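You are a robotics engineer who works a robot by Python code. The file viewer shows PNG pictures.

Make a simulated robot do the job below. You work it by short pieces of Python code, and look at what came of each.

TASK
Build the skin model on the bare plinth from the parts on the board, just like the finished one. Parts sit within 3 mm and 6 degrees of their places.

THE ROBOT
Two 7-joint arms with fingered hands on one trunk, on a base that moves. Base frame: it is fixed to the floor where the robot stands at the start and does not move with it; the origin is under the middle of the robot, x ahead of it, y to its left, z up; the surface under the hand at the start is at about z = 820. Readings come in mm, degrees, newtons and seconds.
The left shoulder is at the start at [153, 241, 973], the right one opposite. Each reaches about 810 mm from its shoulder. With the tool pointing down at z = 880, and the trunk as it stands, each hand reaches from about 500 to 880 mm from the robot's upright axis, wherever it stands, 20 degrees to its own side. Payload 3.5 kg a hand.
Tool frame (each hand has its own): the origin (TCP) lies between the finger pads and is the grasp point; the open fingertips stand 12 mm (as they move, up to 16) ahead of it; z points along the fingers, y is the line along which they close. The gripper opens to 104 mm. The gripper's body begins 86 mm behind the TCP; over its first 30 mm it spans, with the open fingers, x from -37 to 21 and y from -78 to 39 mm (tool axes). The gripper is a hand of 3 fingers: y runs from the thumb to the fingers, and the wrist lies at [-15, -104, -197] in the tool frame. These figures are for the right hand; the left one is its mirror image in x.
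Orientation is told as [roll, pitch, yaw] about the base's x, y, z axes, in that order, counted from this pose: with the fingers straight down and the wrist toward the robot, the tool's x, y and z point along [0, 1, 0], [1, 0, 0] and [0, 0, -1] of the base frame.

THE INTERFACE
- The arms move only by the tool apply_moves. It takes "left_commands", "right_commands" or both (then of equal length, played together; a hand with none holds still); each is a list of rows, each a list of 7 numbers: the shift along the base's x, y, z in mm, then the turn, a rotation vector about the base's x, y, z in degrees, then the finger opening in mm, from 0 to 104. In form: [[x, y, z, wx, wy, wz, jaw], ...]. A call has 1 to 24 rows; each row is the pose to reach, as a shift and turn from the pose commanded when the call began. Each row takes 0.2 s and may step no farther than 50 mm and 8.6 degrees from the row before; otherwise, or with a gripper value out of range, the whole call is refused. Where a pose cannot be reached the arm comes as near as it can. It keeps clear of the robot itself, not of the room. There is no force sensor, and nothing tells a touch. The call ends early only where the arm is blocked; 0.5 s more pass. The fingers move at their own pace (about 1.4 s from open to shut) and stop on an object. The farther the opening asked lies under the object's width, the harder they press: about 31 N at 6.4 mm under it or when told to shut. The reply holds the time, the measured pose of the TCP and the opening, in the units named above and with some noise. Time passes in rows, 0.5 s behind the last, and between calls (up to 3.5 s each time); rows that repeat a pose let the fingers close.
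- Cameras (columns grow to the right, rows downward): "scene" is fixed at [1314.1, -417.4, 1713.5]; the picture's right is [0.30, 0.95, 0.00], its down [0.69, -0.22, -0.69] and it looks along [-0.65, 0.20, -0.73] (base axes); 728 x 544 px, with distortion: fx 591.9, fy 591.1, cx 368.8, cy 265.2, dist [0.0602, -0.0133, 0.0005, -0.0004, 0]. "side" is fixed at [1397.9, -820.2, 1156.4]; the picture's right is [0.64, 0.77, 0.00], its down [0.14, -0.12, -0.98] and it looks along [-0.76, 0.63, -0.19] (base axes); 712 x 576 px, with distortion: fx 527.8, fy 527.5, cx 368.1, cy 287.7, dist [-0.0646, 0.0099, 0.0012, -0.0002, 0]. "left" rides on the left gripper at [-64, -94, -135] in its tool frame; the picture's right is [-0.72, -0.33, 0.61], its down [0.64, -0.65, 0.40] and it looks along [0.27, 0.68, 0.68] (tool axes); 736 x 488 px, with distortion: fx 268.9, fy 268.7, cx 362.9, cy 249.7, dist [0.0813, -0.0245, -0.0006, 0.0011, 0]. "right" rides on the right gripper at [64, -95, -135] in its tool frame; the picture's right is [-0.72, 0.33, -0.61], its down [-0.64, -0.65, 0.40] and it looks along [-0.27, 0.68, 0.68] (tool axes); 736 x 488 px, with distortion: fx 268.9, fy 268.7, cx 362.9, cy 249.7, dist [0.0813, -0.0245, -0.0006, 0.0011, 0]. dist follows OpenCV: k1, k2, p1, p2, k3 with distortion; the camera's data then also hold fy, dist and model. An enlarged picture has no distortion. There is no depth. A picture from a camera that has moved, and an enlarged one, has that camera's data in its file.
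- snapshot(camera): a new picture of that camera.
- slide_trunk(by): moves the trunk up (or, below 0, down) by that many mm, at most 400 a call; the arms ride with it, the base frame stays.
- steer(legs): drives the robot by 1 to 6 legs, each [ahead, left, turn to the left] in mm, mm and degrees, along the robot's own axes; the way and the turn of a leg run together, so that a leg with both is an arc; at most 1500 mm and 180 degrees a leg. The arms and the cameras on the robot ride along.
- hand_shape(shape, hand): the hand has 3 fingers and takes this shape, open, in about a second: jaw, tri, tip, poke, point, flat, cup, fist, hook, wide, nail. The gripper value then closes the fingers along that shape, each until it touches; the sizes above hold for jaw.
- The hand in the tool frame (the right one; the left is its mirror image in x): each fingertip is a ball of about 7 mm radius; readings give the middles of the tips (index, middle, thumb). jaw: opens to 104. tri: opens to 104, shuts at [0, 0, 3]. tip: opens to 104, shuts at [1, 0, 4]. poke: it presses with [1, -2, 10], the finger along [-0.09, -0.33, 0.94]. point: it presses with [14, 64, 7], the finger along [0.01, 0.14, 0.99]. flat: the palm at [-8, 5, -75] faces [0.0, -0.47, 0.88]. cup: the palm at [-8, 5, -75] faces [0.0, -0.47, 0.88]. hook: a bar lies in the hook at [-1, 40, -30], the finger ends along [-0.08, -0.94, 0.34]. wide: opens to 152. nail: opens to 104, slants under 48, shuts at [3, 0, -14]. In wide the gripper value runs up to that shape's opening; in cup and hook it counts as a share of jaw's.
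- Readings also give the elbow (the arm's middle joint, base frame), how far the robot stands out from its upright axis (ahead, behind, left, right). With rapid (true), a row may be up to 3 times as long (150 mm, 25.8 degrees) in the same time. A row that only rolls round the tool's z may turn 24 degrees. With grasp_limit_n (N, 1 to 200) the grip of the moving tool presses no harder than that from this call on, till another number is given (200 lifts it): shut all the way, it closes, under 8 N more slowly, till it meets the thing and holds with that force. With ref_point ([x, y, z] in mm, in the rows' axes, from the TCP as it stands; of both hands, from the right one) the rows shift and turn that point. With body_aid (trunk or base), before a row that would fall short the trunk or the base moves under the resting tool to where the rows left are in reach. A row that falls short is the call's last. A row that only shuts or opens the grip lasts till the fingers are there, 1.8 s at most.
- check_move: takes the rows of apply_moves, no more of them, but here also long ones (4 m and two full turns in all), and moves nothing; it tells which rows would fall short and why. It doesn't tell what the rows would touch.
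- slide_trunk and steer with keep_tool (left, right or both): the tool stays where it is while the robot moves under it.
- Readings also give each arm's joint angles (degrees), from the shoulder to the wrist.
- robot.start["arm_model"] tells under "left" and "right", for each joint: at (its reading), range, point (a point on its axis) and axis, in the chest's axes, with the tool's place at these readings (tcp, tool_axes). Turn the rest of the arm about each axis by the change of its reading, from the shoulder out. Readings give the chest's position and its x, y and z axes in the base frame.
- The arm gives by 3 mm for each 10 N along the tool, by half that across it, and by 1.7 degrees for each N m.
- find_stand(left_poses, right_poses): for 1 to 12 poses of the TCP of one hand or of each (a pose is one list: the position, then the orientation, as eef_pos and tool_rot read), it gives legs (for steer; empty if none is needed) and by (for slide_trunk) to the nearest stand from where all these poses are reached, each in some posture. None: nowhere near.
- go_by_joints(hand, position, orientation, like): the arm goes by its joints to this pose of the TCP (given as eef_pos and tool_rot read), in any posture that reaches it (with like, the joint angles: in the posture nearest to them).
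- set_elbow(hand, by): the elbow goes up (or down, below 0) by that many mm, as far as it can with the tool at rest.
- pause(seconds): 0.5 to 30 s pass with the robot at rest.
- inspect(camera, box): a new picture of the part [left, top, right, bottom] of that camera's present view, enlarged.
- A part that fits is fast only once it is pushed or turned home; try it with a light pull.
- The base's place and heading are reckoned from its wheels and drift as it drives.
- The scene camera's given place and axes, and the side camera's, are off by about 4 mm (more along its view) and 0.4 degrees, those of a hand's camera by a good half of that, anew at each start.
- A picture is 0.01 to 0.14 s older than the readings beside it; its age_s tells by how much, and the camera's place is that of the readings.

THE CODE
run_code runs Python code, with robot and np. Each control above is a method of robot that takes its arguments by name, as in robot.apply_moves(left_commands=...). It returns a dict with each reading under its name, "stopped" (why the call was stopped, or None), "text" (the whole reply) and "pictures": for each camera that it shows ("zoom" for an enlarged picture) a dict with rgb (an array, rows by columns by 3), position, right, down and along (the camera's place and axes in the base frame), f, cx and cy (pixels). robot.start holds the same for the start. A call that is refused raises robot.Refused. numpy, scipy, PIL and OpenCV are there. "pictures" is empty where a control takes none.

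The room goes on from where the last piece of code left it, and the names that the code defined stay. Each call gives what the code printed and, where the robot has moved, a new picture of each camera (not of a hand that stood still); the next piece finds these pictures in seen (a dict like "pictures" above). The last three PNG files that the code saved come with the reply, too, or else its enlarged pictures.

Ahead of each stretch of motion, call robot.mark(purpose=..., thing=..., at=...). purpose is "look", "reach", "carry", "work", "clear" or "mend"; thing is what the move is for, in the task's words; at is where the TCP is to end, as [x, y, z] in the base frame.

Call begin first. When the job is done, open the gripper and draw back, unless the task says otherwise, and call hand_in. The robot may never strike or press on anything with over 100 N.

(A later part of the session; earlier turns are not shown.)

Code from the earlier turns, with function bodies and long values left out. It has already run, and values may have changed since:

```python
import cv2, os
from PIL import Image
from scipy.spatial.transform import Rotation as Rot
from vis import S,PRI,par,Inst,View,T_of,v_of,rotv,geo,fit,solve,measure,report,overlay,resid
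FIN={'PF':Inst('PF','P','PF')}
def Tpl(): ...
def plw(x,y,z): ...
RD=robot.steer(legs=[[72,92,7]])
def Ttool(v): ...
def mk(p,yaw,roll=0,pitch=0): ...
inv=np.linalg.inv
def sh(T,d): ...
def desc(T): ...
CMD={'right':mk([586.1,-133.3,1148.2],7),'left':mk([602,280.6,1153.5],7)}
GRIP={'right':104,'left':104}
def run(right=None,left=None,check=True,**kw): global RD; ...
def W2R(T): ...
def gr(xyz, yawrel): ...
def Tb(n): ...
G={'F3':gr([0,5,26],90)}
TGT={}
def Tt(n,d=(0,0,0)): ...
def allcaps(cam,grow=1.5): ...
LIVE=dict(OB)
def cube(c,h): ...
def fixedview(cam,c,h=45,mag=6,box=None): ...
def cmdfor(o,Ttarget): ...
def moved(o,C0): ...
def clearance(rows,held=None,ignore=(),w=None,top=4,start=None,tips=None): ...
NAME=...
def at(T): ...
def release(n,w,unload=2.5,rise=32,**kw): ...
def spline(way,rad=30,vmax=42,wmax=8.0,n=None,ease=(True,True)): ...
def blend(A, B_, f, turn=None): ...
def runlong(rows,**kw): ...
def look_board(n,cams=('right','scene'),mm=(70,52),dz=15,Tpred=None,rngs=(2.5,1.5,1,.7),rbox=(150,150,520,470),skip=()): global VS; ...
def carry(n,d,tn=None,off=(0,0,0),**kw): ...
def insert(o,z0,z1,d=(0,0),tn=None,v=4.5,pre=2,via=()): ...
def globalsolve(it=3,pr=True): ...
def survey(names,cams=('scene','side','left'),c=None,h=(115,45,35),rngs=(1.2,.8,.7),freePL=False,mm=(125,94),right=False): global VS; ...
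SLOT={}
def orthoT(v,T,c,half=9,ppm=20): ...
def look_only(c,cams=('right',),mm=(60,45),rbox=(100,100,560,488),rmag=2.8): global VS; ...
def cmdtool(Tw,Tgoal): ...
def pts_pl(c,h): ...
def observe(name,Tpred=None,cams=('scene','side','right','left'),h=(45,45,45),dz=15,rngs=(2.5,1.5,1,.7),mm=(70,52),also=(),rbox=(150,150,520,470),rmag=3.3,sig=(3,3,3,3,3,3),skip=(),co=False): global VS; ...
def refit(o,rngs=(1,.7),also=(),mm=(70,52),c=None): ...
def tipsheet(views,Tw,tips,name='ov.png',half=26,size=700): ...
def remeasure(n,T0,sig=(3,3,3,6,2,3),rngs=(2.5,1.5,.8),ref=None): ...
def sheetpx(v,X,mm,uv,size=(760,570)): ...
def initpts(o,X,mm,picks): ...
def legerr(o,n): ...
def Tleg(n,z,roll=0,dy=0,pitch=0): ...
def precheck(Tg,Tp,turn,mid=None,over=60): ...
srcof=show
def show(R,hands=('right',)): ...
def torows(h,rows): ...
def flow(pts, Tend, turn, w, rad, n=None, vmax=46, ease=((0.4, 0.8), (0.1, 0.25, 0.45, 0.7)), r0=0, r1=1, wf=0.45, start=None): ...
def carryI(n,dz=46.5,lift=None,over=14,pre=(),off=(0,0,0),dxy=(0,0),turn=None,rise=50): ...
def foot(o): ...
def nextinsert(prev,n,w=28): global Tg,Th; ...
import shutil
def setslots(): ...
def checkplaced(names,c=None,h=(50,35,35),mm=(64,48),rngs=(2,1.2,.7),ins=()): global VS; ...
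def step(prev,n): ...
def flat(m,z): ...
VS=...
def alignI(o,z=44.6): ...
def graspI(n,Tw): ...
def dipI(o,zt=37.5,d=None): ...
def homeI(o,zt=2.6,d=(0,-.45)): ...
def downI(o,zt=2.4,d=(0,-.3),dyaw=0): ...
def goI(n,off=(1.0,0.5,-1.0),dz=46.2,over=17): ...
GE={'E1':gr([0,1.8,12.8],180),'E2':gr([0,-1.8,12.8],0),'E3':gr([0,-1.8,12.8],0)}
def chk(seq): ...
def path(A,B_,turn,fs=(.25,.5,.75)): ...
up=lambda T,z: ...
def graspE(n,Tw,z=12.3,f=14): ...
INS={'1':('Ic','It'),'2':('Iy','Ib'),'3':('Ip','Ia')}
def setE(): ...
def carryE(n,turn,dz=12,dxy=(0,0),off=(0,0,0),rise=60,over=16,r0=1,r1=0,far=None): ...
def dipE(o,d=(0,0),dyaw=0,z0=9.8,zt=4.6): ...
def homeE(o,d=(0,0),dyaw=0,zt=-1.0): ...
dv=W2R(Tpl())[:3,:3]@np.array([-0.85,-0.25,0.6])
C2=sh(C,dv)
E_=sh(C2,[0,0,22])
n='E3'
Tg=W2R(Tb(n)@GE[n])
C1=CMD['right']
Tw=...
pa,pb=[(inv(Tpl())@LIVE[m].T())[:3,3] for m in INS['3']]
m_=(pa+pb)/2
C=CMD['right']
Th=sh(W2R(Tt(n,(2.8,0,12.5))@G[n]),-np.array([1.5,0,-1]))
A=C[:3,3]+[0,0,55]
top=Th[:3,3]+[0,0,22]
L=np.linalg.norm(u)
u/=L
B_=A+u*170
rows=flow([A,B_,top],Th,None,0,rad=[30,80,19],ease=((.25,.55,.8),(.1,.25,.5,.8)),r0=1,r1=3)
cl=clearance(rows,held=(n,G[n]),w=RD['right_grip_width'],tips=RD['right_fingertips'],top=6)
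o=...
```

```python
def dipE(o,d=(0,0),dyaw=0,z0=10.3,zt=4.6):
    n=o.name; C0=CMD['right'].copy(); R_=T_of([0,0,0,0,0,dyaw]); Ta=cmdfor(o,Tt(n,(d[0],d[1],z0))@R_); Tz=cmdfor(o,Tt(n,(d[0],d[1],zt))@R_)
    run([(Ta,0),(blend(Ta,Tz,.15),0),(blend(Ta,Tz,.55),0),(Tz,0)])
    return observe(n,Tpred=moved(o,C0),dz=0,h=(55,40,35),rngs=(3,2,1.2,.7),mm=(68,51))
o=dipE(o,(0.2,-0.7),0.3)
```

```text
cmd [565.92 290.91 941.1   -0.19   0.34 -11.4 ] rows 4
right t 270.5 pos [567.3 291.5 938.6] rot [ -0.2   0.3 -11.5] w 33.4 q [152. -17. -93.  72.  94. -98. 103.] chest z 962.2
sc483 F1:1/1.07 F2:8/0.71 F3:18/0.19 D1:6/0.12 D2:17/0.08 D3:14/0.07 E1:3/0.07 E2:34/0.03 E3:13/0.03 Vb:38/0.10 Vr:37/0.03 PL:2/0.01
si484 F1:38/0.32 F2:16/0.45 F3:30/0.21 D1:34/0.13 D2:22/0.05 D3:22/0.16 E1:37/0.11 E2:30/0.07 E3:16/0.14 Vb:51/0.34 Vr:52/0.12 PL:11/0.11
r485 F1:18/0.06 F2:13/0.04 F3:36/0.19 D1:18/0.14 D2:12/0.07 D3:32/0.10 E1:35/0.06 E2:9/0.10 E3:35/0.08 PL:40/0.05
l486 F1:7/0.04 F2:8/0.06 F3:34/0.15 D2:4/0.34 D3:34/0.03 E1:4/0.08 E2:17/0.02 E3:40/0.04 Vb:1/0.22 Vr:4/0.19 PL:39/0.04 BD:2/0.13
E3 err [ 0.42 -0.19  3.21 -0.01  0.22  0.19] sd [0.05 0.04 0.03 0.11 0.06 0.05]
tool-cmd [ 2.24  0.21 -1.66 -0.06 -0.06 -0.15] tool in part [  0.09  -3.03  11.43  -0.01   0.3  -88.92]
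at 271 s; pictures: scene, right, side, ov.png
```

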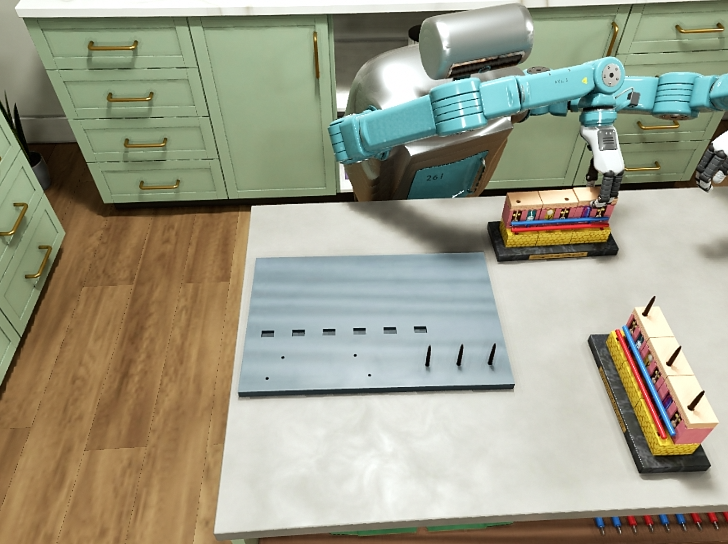

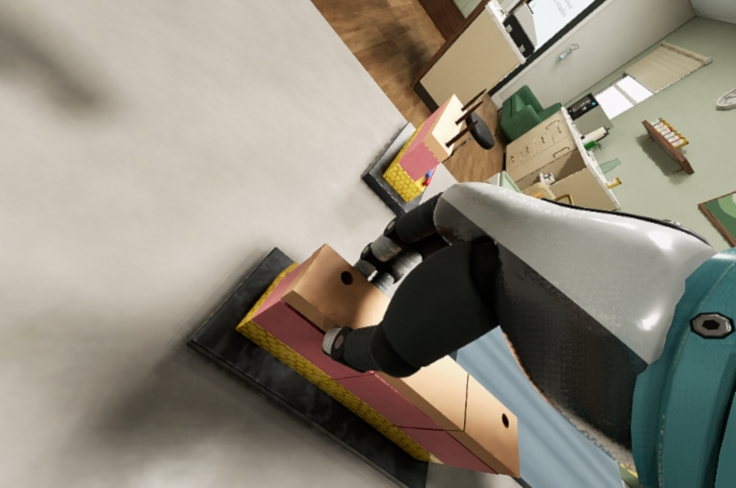

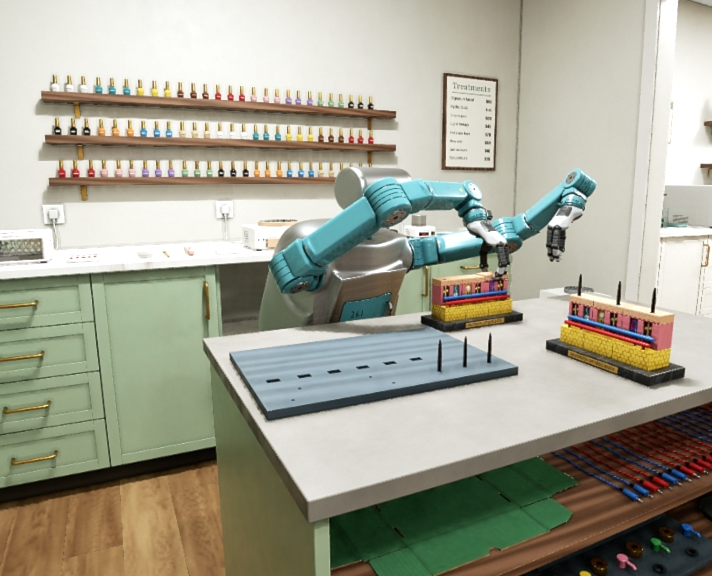

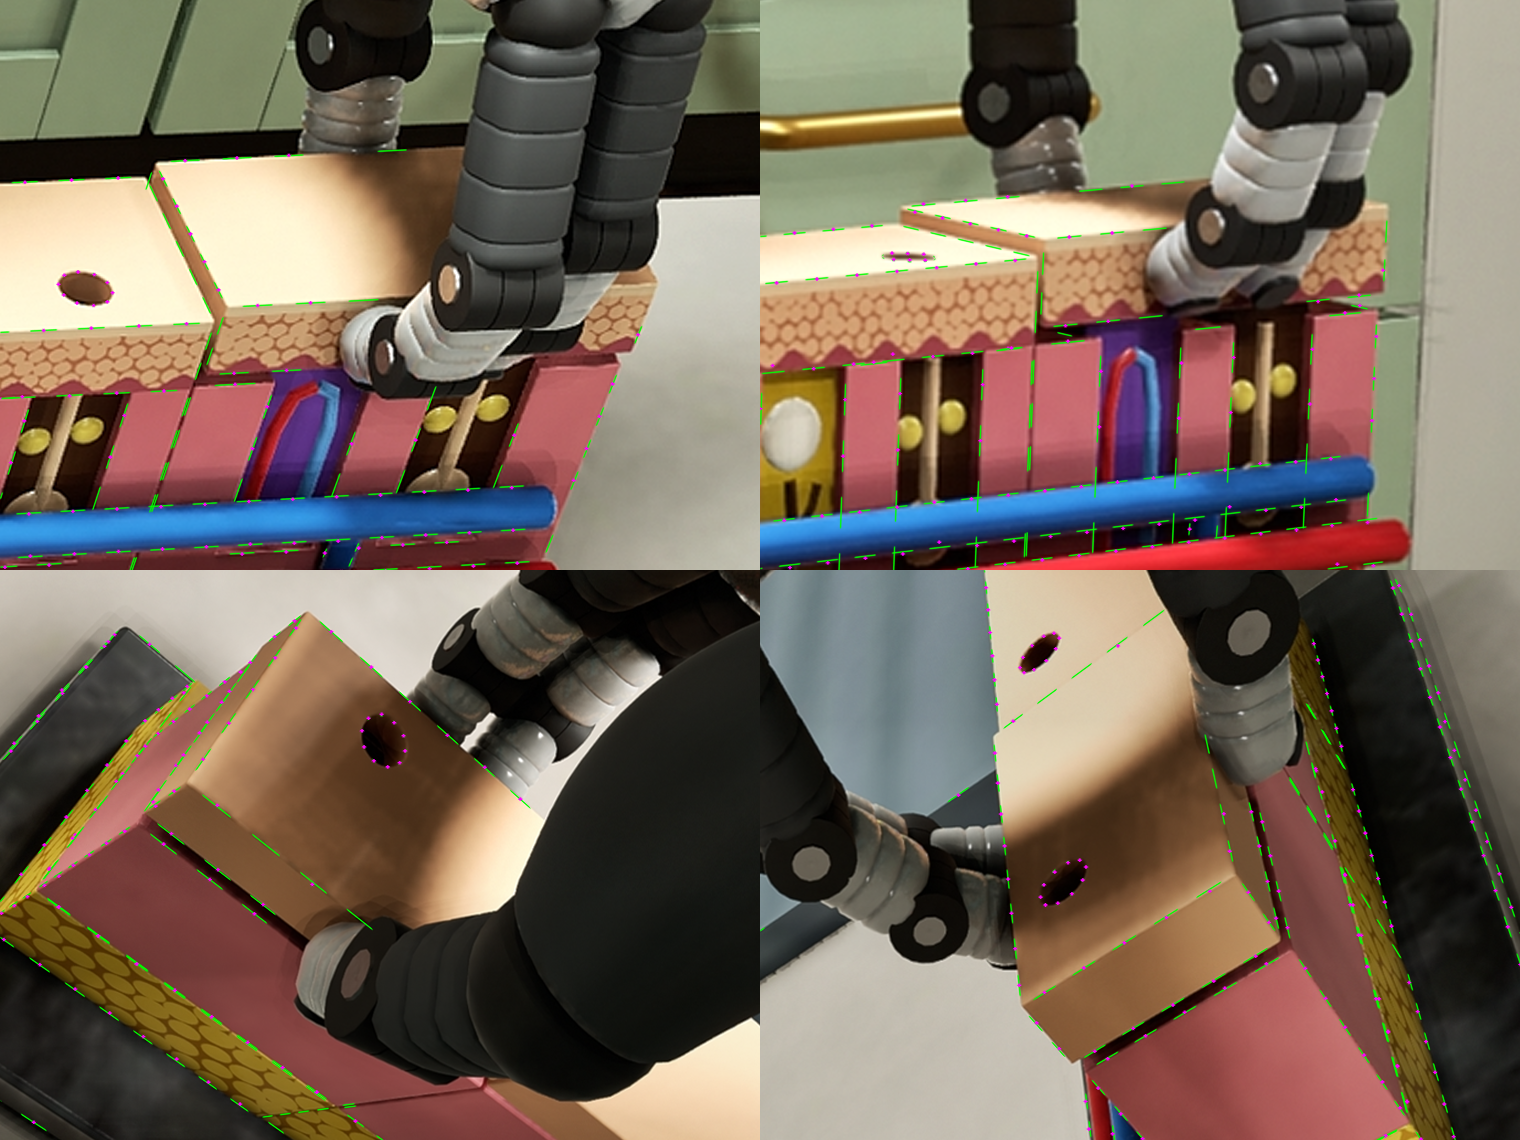

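```python
o=homeE(o,(-0.05,-.35),0.2,zt=-.9)
```

```text
cmd [565.97 290.37 936.99   0.04   0.35 -11.39] rows 3
right t 271.4 pos [566.2 291.2 935.7] rot [ -0.1   0.3 -11.6] w 33.4 q [152. -17. -93.  72.  94. -98. 104.] chest z 962.2
sc488 F1:1/0.08 F2:10/0.69 F3:24/0.21 D1:6/0.16 D2:17/0.04 D3:13/0.09 E1:5/0.07 E2:34/0.03 E3:8/0.03 Vb:38/0.12 Vr:37/0.03 PL:3/0.01
si489 F1:38/0.34 F2:16/0.49 F3:30/0.24 D1:35/0.10 D2:22/0.07 D3:19/0.08 E1:39/0.14 E2:30/0.06 E3:11/0.08 Vb:51/0.35 Vr:52/0.11 PL:15/0.31
r490 F1:18/0.07 F2:13/0.06 F3:36/0.20 D1:17/0.13 D2:11/0.10 D3:33/0.08 E1:33/0.07 E2:8/0.07 E3:31/0.07 PL:39/0.08
l491 F1:4/0.04 F2:7/0.05 F3:33/0.14 D2:3/0.30 D3:34/0.06 E1:4/0.07 E2:18/0.02 E3:37/0.08 Vb:1/0.19 Vr:4/0.17 PL:41/0.04
E3 err [-0.38 -0.29  0.2   0.25  0.18  0.15] sd [0.05 0.04 0.04 0.11 0.07 0.06]
tool-cmd [ 2.21 -0.03 -0.93 -0.27 -0.11 -0.23] tool in part [  0.15  -3.07  11.07  -0.04  -0.01 -88.95]
at 271 s; pictures: scene, right, side, ov.png
```

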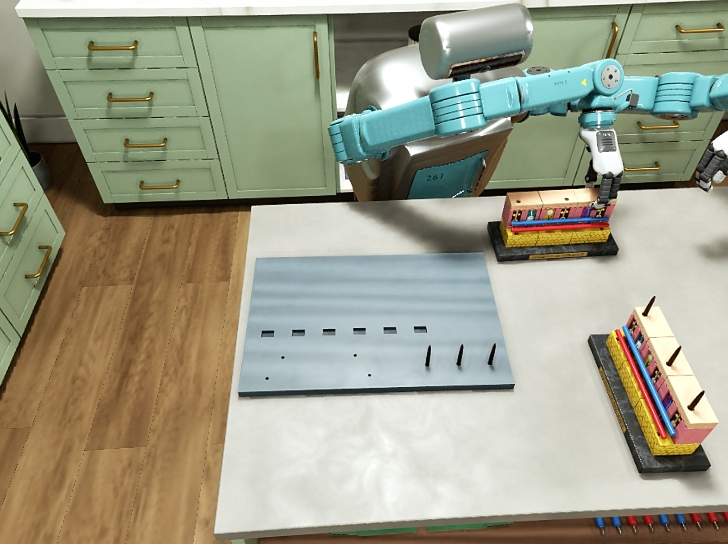

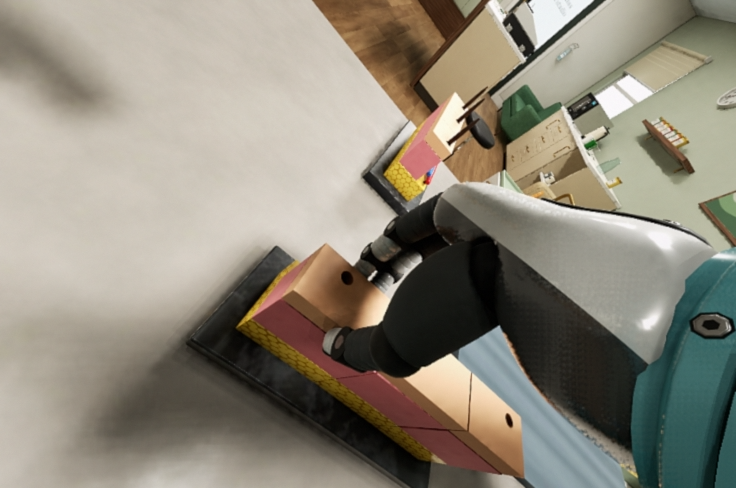

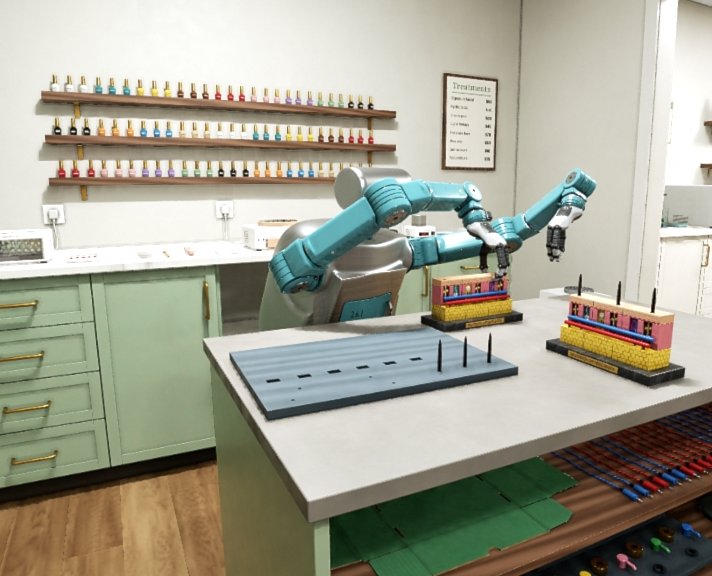

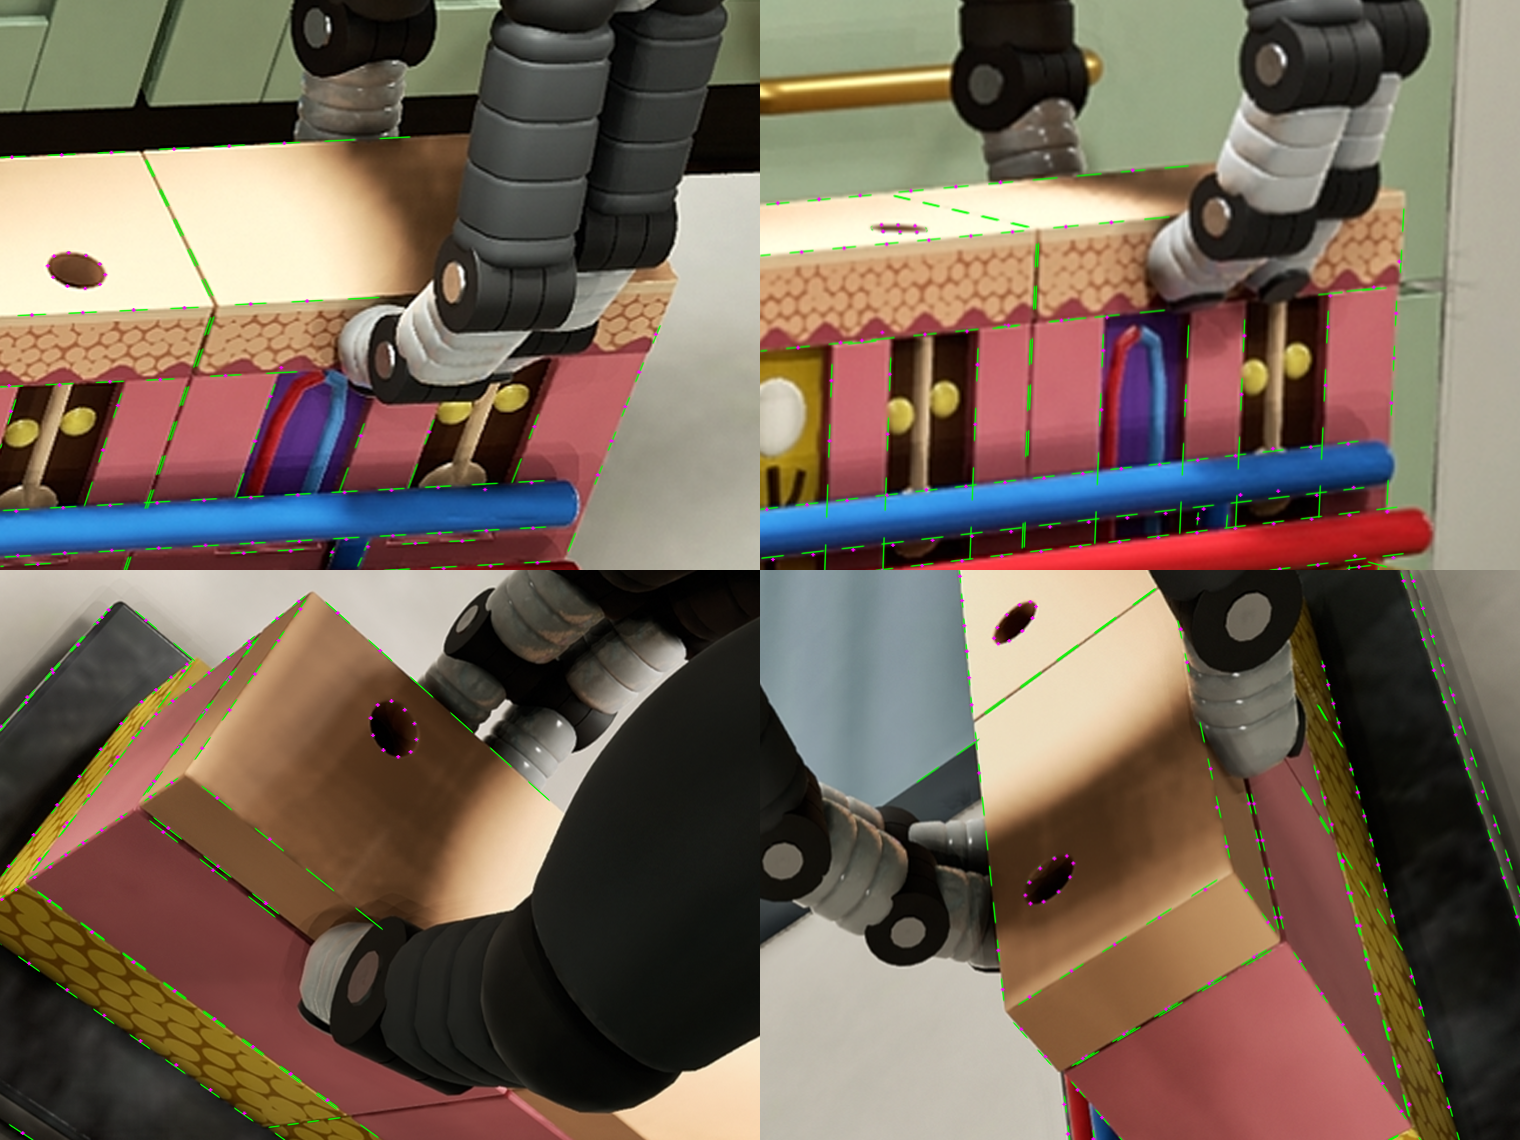

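```python
for m in ('H1','H2','H3'): print(m,v_of(Tb(m)),NAME[m])
print([ (k,v_of(inv(FIN['PLf'].T() if 'PLf' in FIN else Tpl())@x.T()).round(1)) for k,x in FIN.items() if x.kind=='H'][:3], list(FIN.keys()))
release('E3',56,unload=0,rise=30)
RD=robot.hand_shape(shape='tip',hand='right'); print(RD['text'])
```

```text
H1 [ 784.77 -144.15  895.61   -0.01    0.05    0.  ] hair
H2 [799.21 -91.17 895.63  -0.15  -0.27  -0.  ] hair
H3 [813.84 -38.2  895.67   0.09   0.03  -0.  ] hair
[('fH1', array([  44. , -296.4,  144.6,    0. ,   -0.1,  -91.3])), ('fH2', array([  41.9, -393.2,  144.9,    0. ,   -0.1,  -91.3])), ('fH3', array([  40.2, -467.9,  144.9,    0. ,   -0.1,  -91.3]))] ['PF', 'fF1', 'fD1', 'fE1', 'fH1', 'fF2', 'fD2', 'fE2', 'fH2', 'fF3', 'fD3', 'fE3', 'fH3', 'fVb', 'fVr']
cmd [565.97 290.37 966.99   0.04   0.35 -11.39] rows 4
right t 273.7 pos [567.3 292.4 965.4] rot [ -0.2   0.4 -11.6] w 56.0 q [ 154.  -18.  -91.   67.   95. -101.  100.] chest z 962.2
time_s: 274.6
left_eef_pos: [631.6, 490.6, 975.6]
left_tool_rot: [0.0, -0.1, -80.0]
left_grip_width: 19.3
left_shape: jaw
left_fingertips: [[-6.4, 17.4, 3.8], [11.1, 17.0, 4.1], [-0.3, -18.1, 3.6]]
left_joint angles: [124.2, 43.8, -56.9, 55.2, 111.4, -113.5, -58.5]
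left_elbow: [401.6, 571.8, 1011.7]
right_eef_pos: [567.1, 292.3, 965.5]
right_tool_rot: [-0.1, 0.3, -11.5]
right_grip_width: 96.2
right_shape: tip
right_fingertips: [[0.4, 58.4, 2.8], [-8.6, -3.0, -45.0], [-0.9, -59.0, 2.8]]
right_joint angles: [153.8, -17.8, -90.9, 67.2, 94.6, -100.7, 99.8]
right_elbow: [455.0, 21.6, 1134.5]
trunk travel left (down, up): [-55.0, 699.0]
robot x, y, heading: [64.7, 95.8, 6.9]
stands out: [668.0, 240.0, 506.0, 307.0]
chest position: [209.9, 112.5, 962.2]
chest axes: [[0.9104, 0.1116, -0.3983], [-0.1217, 0.9926, 0.0], [0.3954, 0.0485, 0.9172]]
at 275 s; pictures: scene, right, side
```

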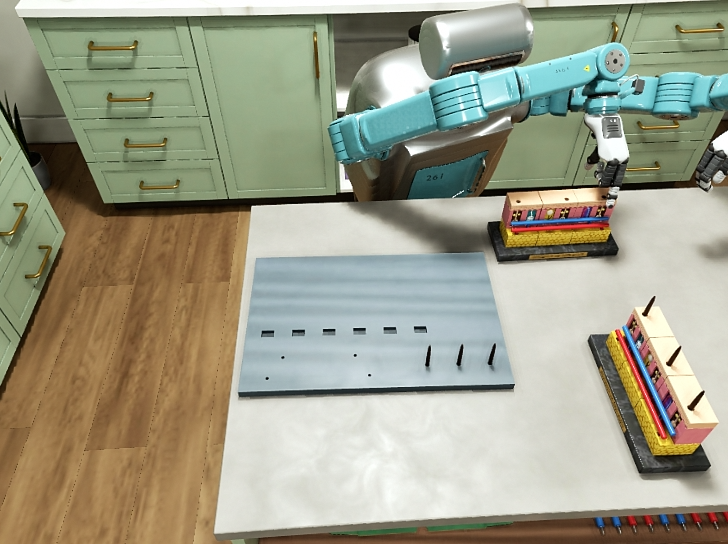

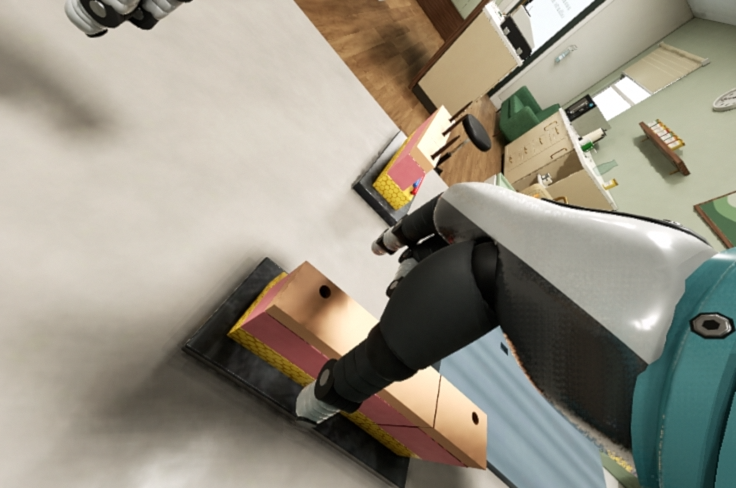

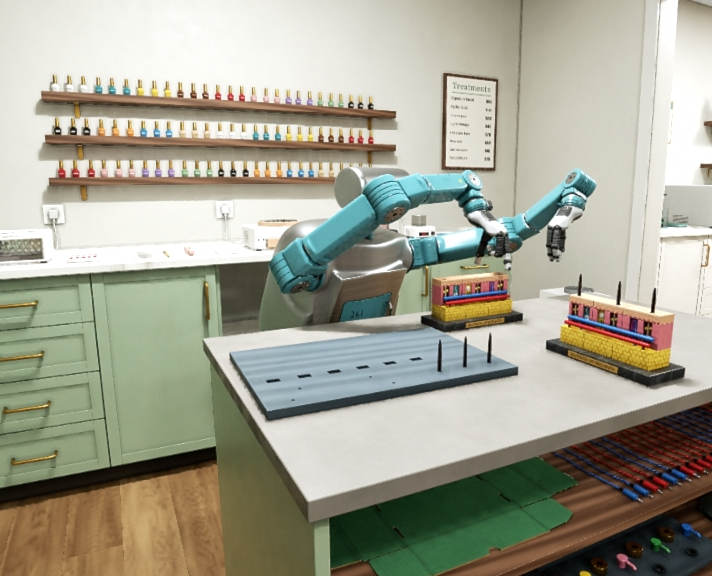

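```python
GRIP['right']=104.
def tipsfor(w): return [[0.5,w/2+7,3.0],[-8.6,-3,-45],[-0.3,-w/2-7,2.8]]
survey(['E1','E2','E3'],c=plw(0,5,85),h=(115,35,35),right=True,mm=(125,94))
for i,sx in (('1',-15),('2',15),('3',15)):
    p=inv(Tpl())@LIVE['E'+i].T()@np.array([sx,S['dE'][3],S['dE'][1],1]); TGT['HS'+i]=np.array([p[0],p[1],144.8]); print(i,p[:3])
SLOT.update({'H3':'HS3','H2':'HS2','H1':'HS1'})
a=robot.inspect(camera='side',box=[450,190,550,290])['pictures']['zoom']['rgb']; Image.fromarray(a).save('z1.png')
```

```text
sc495 F1:32/0.12 F2:16/0.42 F3:24/0.17 D1:38/0.10 D2:17/0.08 D3:14/0.09 E1:48/0.05 E2:34/0.01 E3:28/0.04 Vb:52/0.11 Vr:50/0.03 PL:4/0.07
si496 F1:46/0.30 F2:16/0.46 F3:30/0.27 D1:44/0.12 D2:22/0.07 D3:22/0.10 E1:44/0.09 E2:29/0.07 E3:37/0.10 Vb:51/0.33 Vr:52/0.10 PL:25/0.27 BD:1/0.57
l497 F1:14/0.06 F2:11/0.11 F3:31/0.14 D1:17/0.09 D2:16/0.31 D3:38/0.04 E1:27/0.06 E2:33/0.06 E3:48/0.08 Vb:1/0.23 Vr:4/0.22 PL:36/0.08 BD:11/0.21
r498 F1:17/0.07 F2:1/0.42 F3:35/0.27 D1:22/0.10 D2:2/0.47 D3:34/0.07 E1:38/0.03 E2:3/0.03 E3:42/0.09 PL:55/0.09
E1 [-0.22 -0.47  0.4   0.26  0.01 -0.36]
E2 [-0.68 -0.6   0.35  0.16  0.03 -0.25]
E3 [-0.24 -0.21  0.36  0.17 -0.02  0.39]
1 [-89.99   0.27  97.84]
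2 [ 7.2   0.1  97.79]
3 [81.65  0.57 97.81]
at 280 s; pictures: ov.png, z1.png
```

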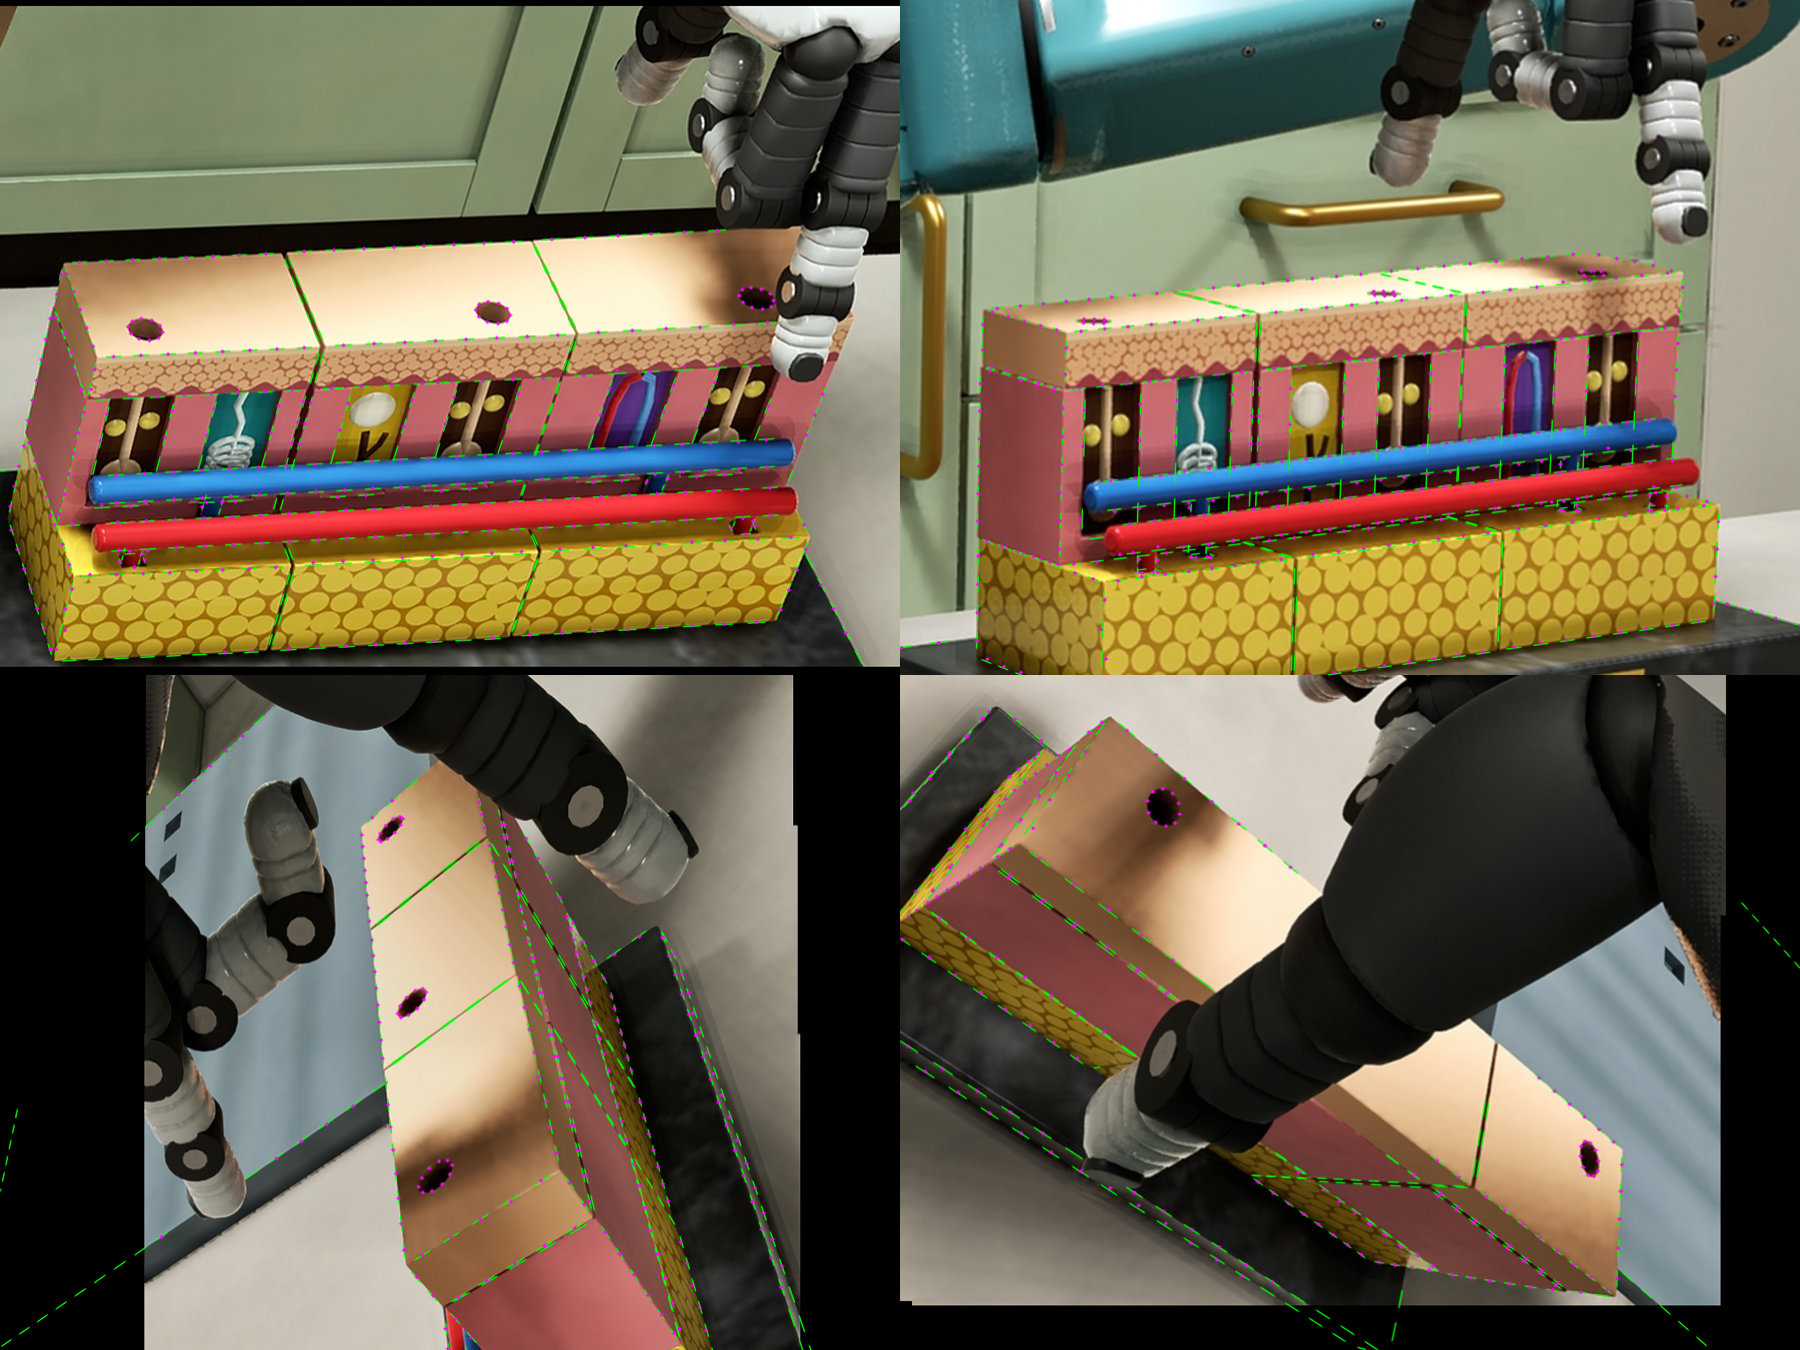

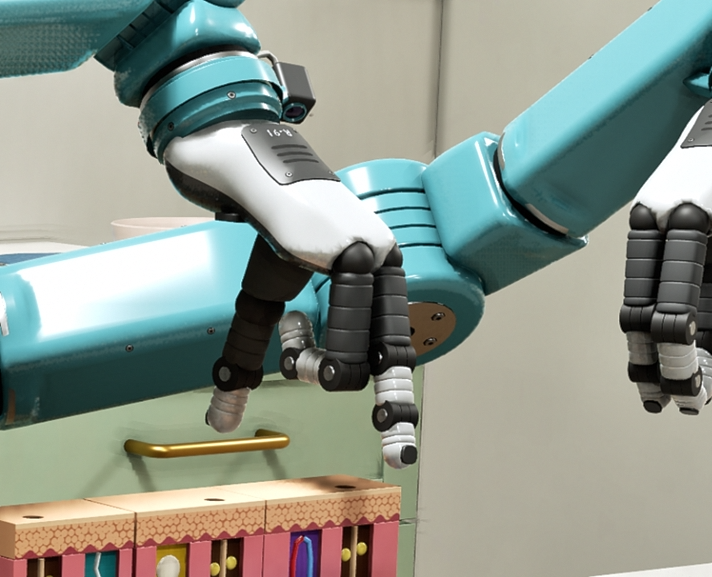

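```python
def rayof(v,X,mm,uv,size=900):
    z=v.proj(np.array([X],float))[1][0]; ppm=v.p['f']/z; hf=(mm[0]*ppm,mm[1]*ppm); u=v.proj(np.array([X],float))[0][0]; s=size/(2*hf[0])
    px=np.array([int(u[0]-hf[0]),int(u[1]-hf[1])])+np.array(uv)/s; R,c=v.cam()
    d=R.T@np.array([(px[0]-v.p['cx'])/v.p['f'],(px[1]-v.p['cy'])/v.p['f'],1]); return c,d/np.linalg.norm(d)
def tri_(rays):
    A=sum(np.eye(3)-np.outer(d,d) for c,d in rays); b=sum((np.eye(3)-np.outer(d,d))@c for c,d in rays); return np.linalg.solve(A,b)
X=plw(0,5,85); Tw=Ttool(VS[3]); toT=lambda p:(inv(Tw)@np.r_[p,1])[:3]
for name,a,b,l in (('DIP',(700,125),(603,75),(298,255)),('PIP',(730,198),(666,100),(202,342)),('idxDIP',(790,292),(755,160),(195,483))):
    p=toT(tri_([rayof(VS[0],X,(125,94),a),rayof(VS[1],X,(125,94),b)]))
    c,d=rayof(VS[2],X,(125,94),l); c=toT(c); d=Tw[:3,:3].T@d
    t=np.linalg.lstsq(d[1:,None],p[1:]-c[1:],rcond=None)[0][0]; print(name,'-x disc',p,'+x disc',c+t*d)
for m in ('H1',): 
    v=fixedview('side',Tb(m)[:3,3]-[0,0,30],mag=6); v.insts=[LIVE[m]]
    T=Tb(m); R,c=v.cam(); img=v.p['rgb'].astype(float).mean(2); side=np.cross([0,0,1],T[:3,3]-c); side/=np.linalg.norm(side)
    out=[]
    for dz in (1,2,4,6,8,10,13,16,20,24,28,32,40,50):
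        s=np.arange(-6,6,.05); uv=v.proj(T[:3,3]-[0,0,dz]+s[:,None]*side)[0].astype(np.float32); pr=cv2.remap(img.astype(np.float32),uv[None,:,0],uv[None,:,1],cv2.INTER_LINEAR)[0]
        bg=(pr[:10].mean()+pr[-10:].mean())/2; out.append((dz,round(float((pr<(bg+pr.min())/2).sum()*.05),1)))
    print(out)
```

```text
DIP -x disc [-17.35   1.48 -32.97] +x disc [ -0.86   2.26 -33.49]
PIP -x disc [-17.42  27.39 -29.03] +x disc [ -2.79  30.65 -32.  ]
idxDIP -x disc [ -4.89  49.66 -14.49] +x disc [ 10.7   49.16 -14.02]
[(1, 2.5), (2, 2.9), (4, 3.5), (6, 4.2), (8, 4.8), (10, 5.1), (13, 5.2), (16, 5.6), (20, 6.0), (24, 6.4), (28, 6.7), (32, 6.7), (40, 6.6), (50, 6.6)]
at 282 s; pictures: 1687_zoom.png
```

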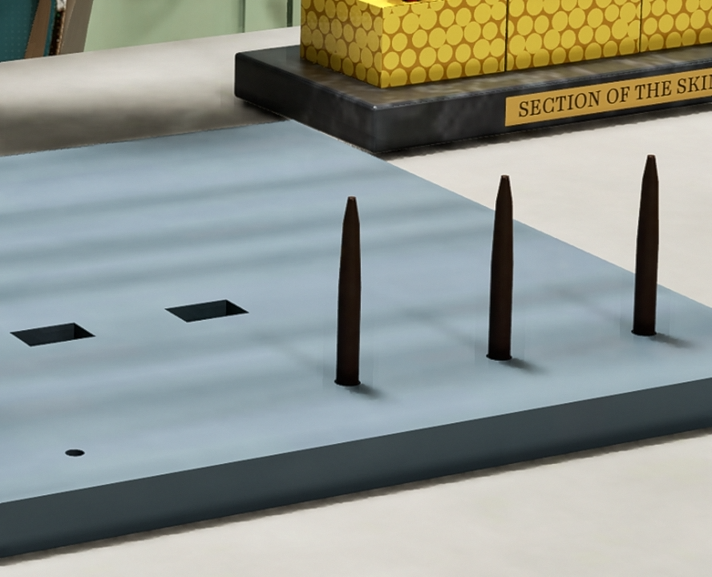

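```python
srcof(tipsheet); srcof(allcaps)
PINCH=np.array([0.6,0,3.2])
def hairpose(Ptip,yaw=-12,lean=6,depth=30):
    T=mk([0,0,0],yaw); T[:3,:3]=T[:3,:3]@Rot.from_euler('y',lean,degrees=True).as_matrix(); T[:3,3]=np.array(Ptip)-[0,0,depth]-T[:3,:3]@PINCH; return T
n='H3'; Tg=hairpose(W2R(Tb(n))[:3,3]); Tp=hairpose(W2R(Tt(SLOT[n]))[:3,3]); print(desc(Tg),desc(Tp),'tip in tool',(inv(Tg)@W2R(Tb(n)))[:3,3])
C1=CMD['right']; u=Tg[:3,3]-C1[:3,3]; u[2]=0; u/=np.linalg.norm(u)
rows=flow([C1[:3,3]+u*60+[0,0,5],Tg[:3,3]+[0,0,72]],Tg,None,20,rad=[40,26],r1=4,vmax=46,ease=((.5,.85),(.1,.22,.35,.5,.75)),wf=.4)
for T,j in rows: print(desc(T),round(j))
cl=clearance(rows,top=6)
chk([r[0] for r in rows[::2]]+[Tg,up(Tg,60),blend(up(Tg,100),up(Tp,45),.5),up(Tp,45),Tp])
for m in ('H2','H1'):
    a=hairpose(W2R(Tb(m))[:3,3]); b=hairpose(W2R(Tt(SLOT[m]))[:3,3]); chk([up(a,70),a,up(a,60),blend(up(a,100),up(b,45),.5),up(b,45),b,up(b,50)])
```

```text
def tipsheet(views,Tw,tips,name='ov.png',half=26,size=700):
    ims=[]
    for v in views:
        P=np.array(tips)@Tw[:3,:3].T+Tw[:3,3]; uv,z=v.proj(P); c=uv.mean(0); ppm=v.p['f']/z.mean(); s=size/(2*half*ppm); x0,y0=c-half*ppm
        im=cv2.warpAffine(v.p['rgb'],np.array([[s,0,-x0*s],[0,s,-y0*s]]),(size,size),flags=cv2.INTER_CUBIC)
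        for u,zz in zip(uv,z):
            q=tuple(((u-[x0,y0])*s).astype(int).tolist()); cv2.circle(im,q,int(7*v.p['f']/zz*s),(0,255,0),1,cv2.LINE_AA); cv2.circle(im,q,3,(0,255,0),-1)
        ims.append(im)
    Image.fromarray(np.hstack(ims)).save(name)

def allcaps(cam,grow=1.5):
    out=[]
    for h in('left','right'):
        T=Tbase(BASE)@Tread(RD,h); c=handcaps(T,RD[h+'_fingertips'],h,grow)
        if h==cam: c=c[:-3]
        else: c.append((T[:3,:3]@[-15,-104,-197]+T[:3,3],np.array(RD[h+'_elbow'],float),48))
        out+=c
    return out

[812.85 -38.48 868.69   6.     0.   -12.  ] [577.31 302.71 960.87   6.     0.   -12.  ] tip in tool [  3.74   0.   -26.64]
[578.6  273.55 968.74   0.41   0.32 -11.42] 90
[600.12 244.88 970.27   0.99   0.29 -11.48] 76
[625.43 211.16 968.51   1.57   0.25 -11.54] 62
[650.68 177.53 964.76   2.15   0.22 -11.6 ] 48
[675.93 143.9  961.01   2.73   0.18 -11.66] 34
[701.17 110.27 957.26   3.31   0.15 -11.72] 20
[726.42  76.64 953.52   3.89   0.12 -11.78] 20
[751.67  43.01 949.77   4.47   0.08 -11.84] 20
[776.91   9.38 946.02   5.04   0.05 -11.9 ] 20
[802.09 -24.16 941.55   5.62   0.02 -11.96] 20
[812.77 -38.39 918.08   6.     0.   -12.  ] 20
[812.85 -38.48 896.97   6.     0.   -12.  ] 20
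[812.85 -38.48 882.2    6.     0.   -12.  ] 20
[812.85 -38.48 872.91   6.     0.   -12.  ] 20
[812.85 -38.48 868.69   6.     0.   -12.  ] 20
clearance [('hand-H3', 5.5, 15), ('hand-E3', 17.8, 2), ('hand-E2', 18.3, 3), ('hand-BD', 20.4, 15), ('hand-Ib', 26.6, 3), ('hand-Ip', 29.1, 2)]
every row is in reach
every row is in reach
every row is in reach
at 284 s; pictures: scene, side
```

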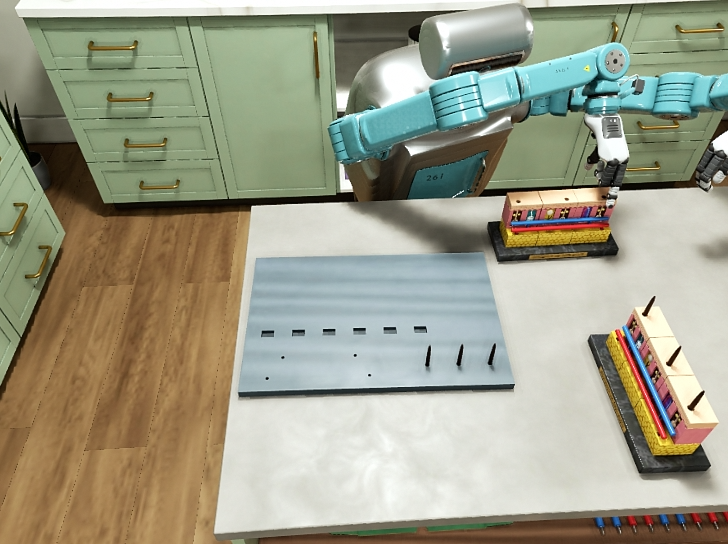

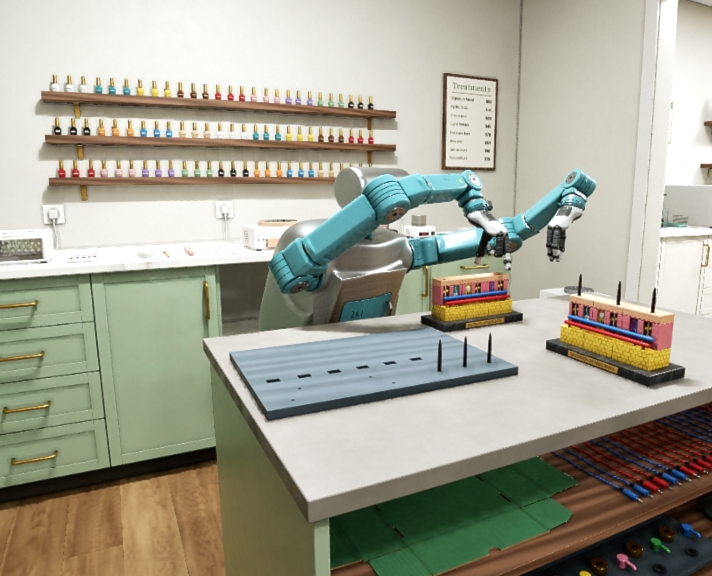

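```python
def reachH(n,mid=60,first=(0,0,5)):
    global Tg
    Tg=hairpose(W2R(Tb(n))[:3,3]); Th=up(Tg,8); C1=CMD['right']; u=Tg[:3,3]-C1[:3,3]; u[2]=0; u/=np.linalg.norm(u)
    rows=flow([C1[:3,3]+u*mid+first,Tg[:3,3]+[0,0,72]],Th,None,20,rad=[40,26],r1=4,vmax=46,ease=((.5,.85),(.12,.28,.45,.7)),wf=.4)
    cl=clearance(rows,top=4)
    if cl[0][1][0]<3.5: raise RuntimeError('tight')
    robot.mark(purpose='reach',thing=NAME[n],at=at(Tg)); run(rows)
reachH(n); print(RD['right_fingertips'])
Tw=look_only(Tb(n)[:3,3]-[0,0,25],('right','scene','side')); print('tip in tool',(inv(Tw)@Tb(n))[:3,3]); shutil.copy('ov.png','ov1.png')
tp=np.array(RD['right_fingertips'])[[0,2]]; tipsheet(VS,Tw,tp,half=30,size=600)
```

```text
clearance [('hand-H3', 5.5, 14), ('hand-E3', 17.9, 2), ('hand-E2', 18.3, 3), ('hand-Ib', 26.8, 3)]
cmd [812.85 -38.48 876.69   6.     0.   -12.  ] rows 14
right t 287.4 pos [813.9 -39.4 875.6] rot [  5.9   0.  -12.1] w 18.9 q [ 136.   37. -104.   84.   76.  -72.   71.] chest z 965.0
[[0.8, 16.6, 4.5], [-8.7, -4.7, -46.8], [-0.5, -17.6, 3.1]]
coarse (array([-6., -5.]), np.float64(4.120361892461309))
r500 H1:17/0.02 H3:10/0.03 BD:22/0.02
sc501 H2:16/0.12 BD:12/0.01
si502 H1:14/0.08 H2:14/0.08 H3:11/0.03 PL:26/0.35 BD:29/0.08
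noise [ 1.17  1.15  0.33  0.01 -0.    0.01] tool-cmd [ 1.79 -0.7  -0.36 -0.04 -0.04 -0.1 ]
tip in tool [  3.23  -1.89 -19.  ]
at 287 s; pictures: scene, right, side, ov1.png, ov.png
```

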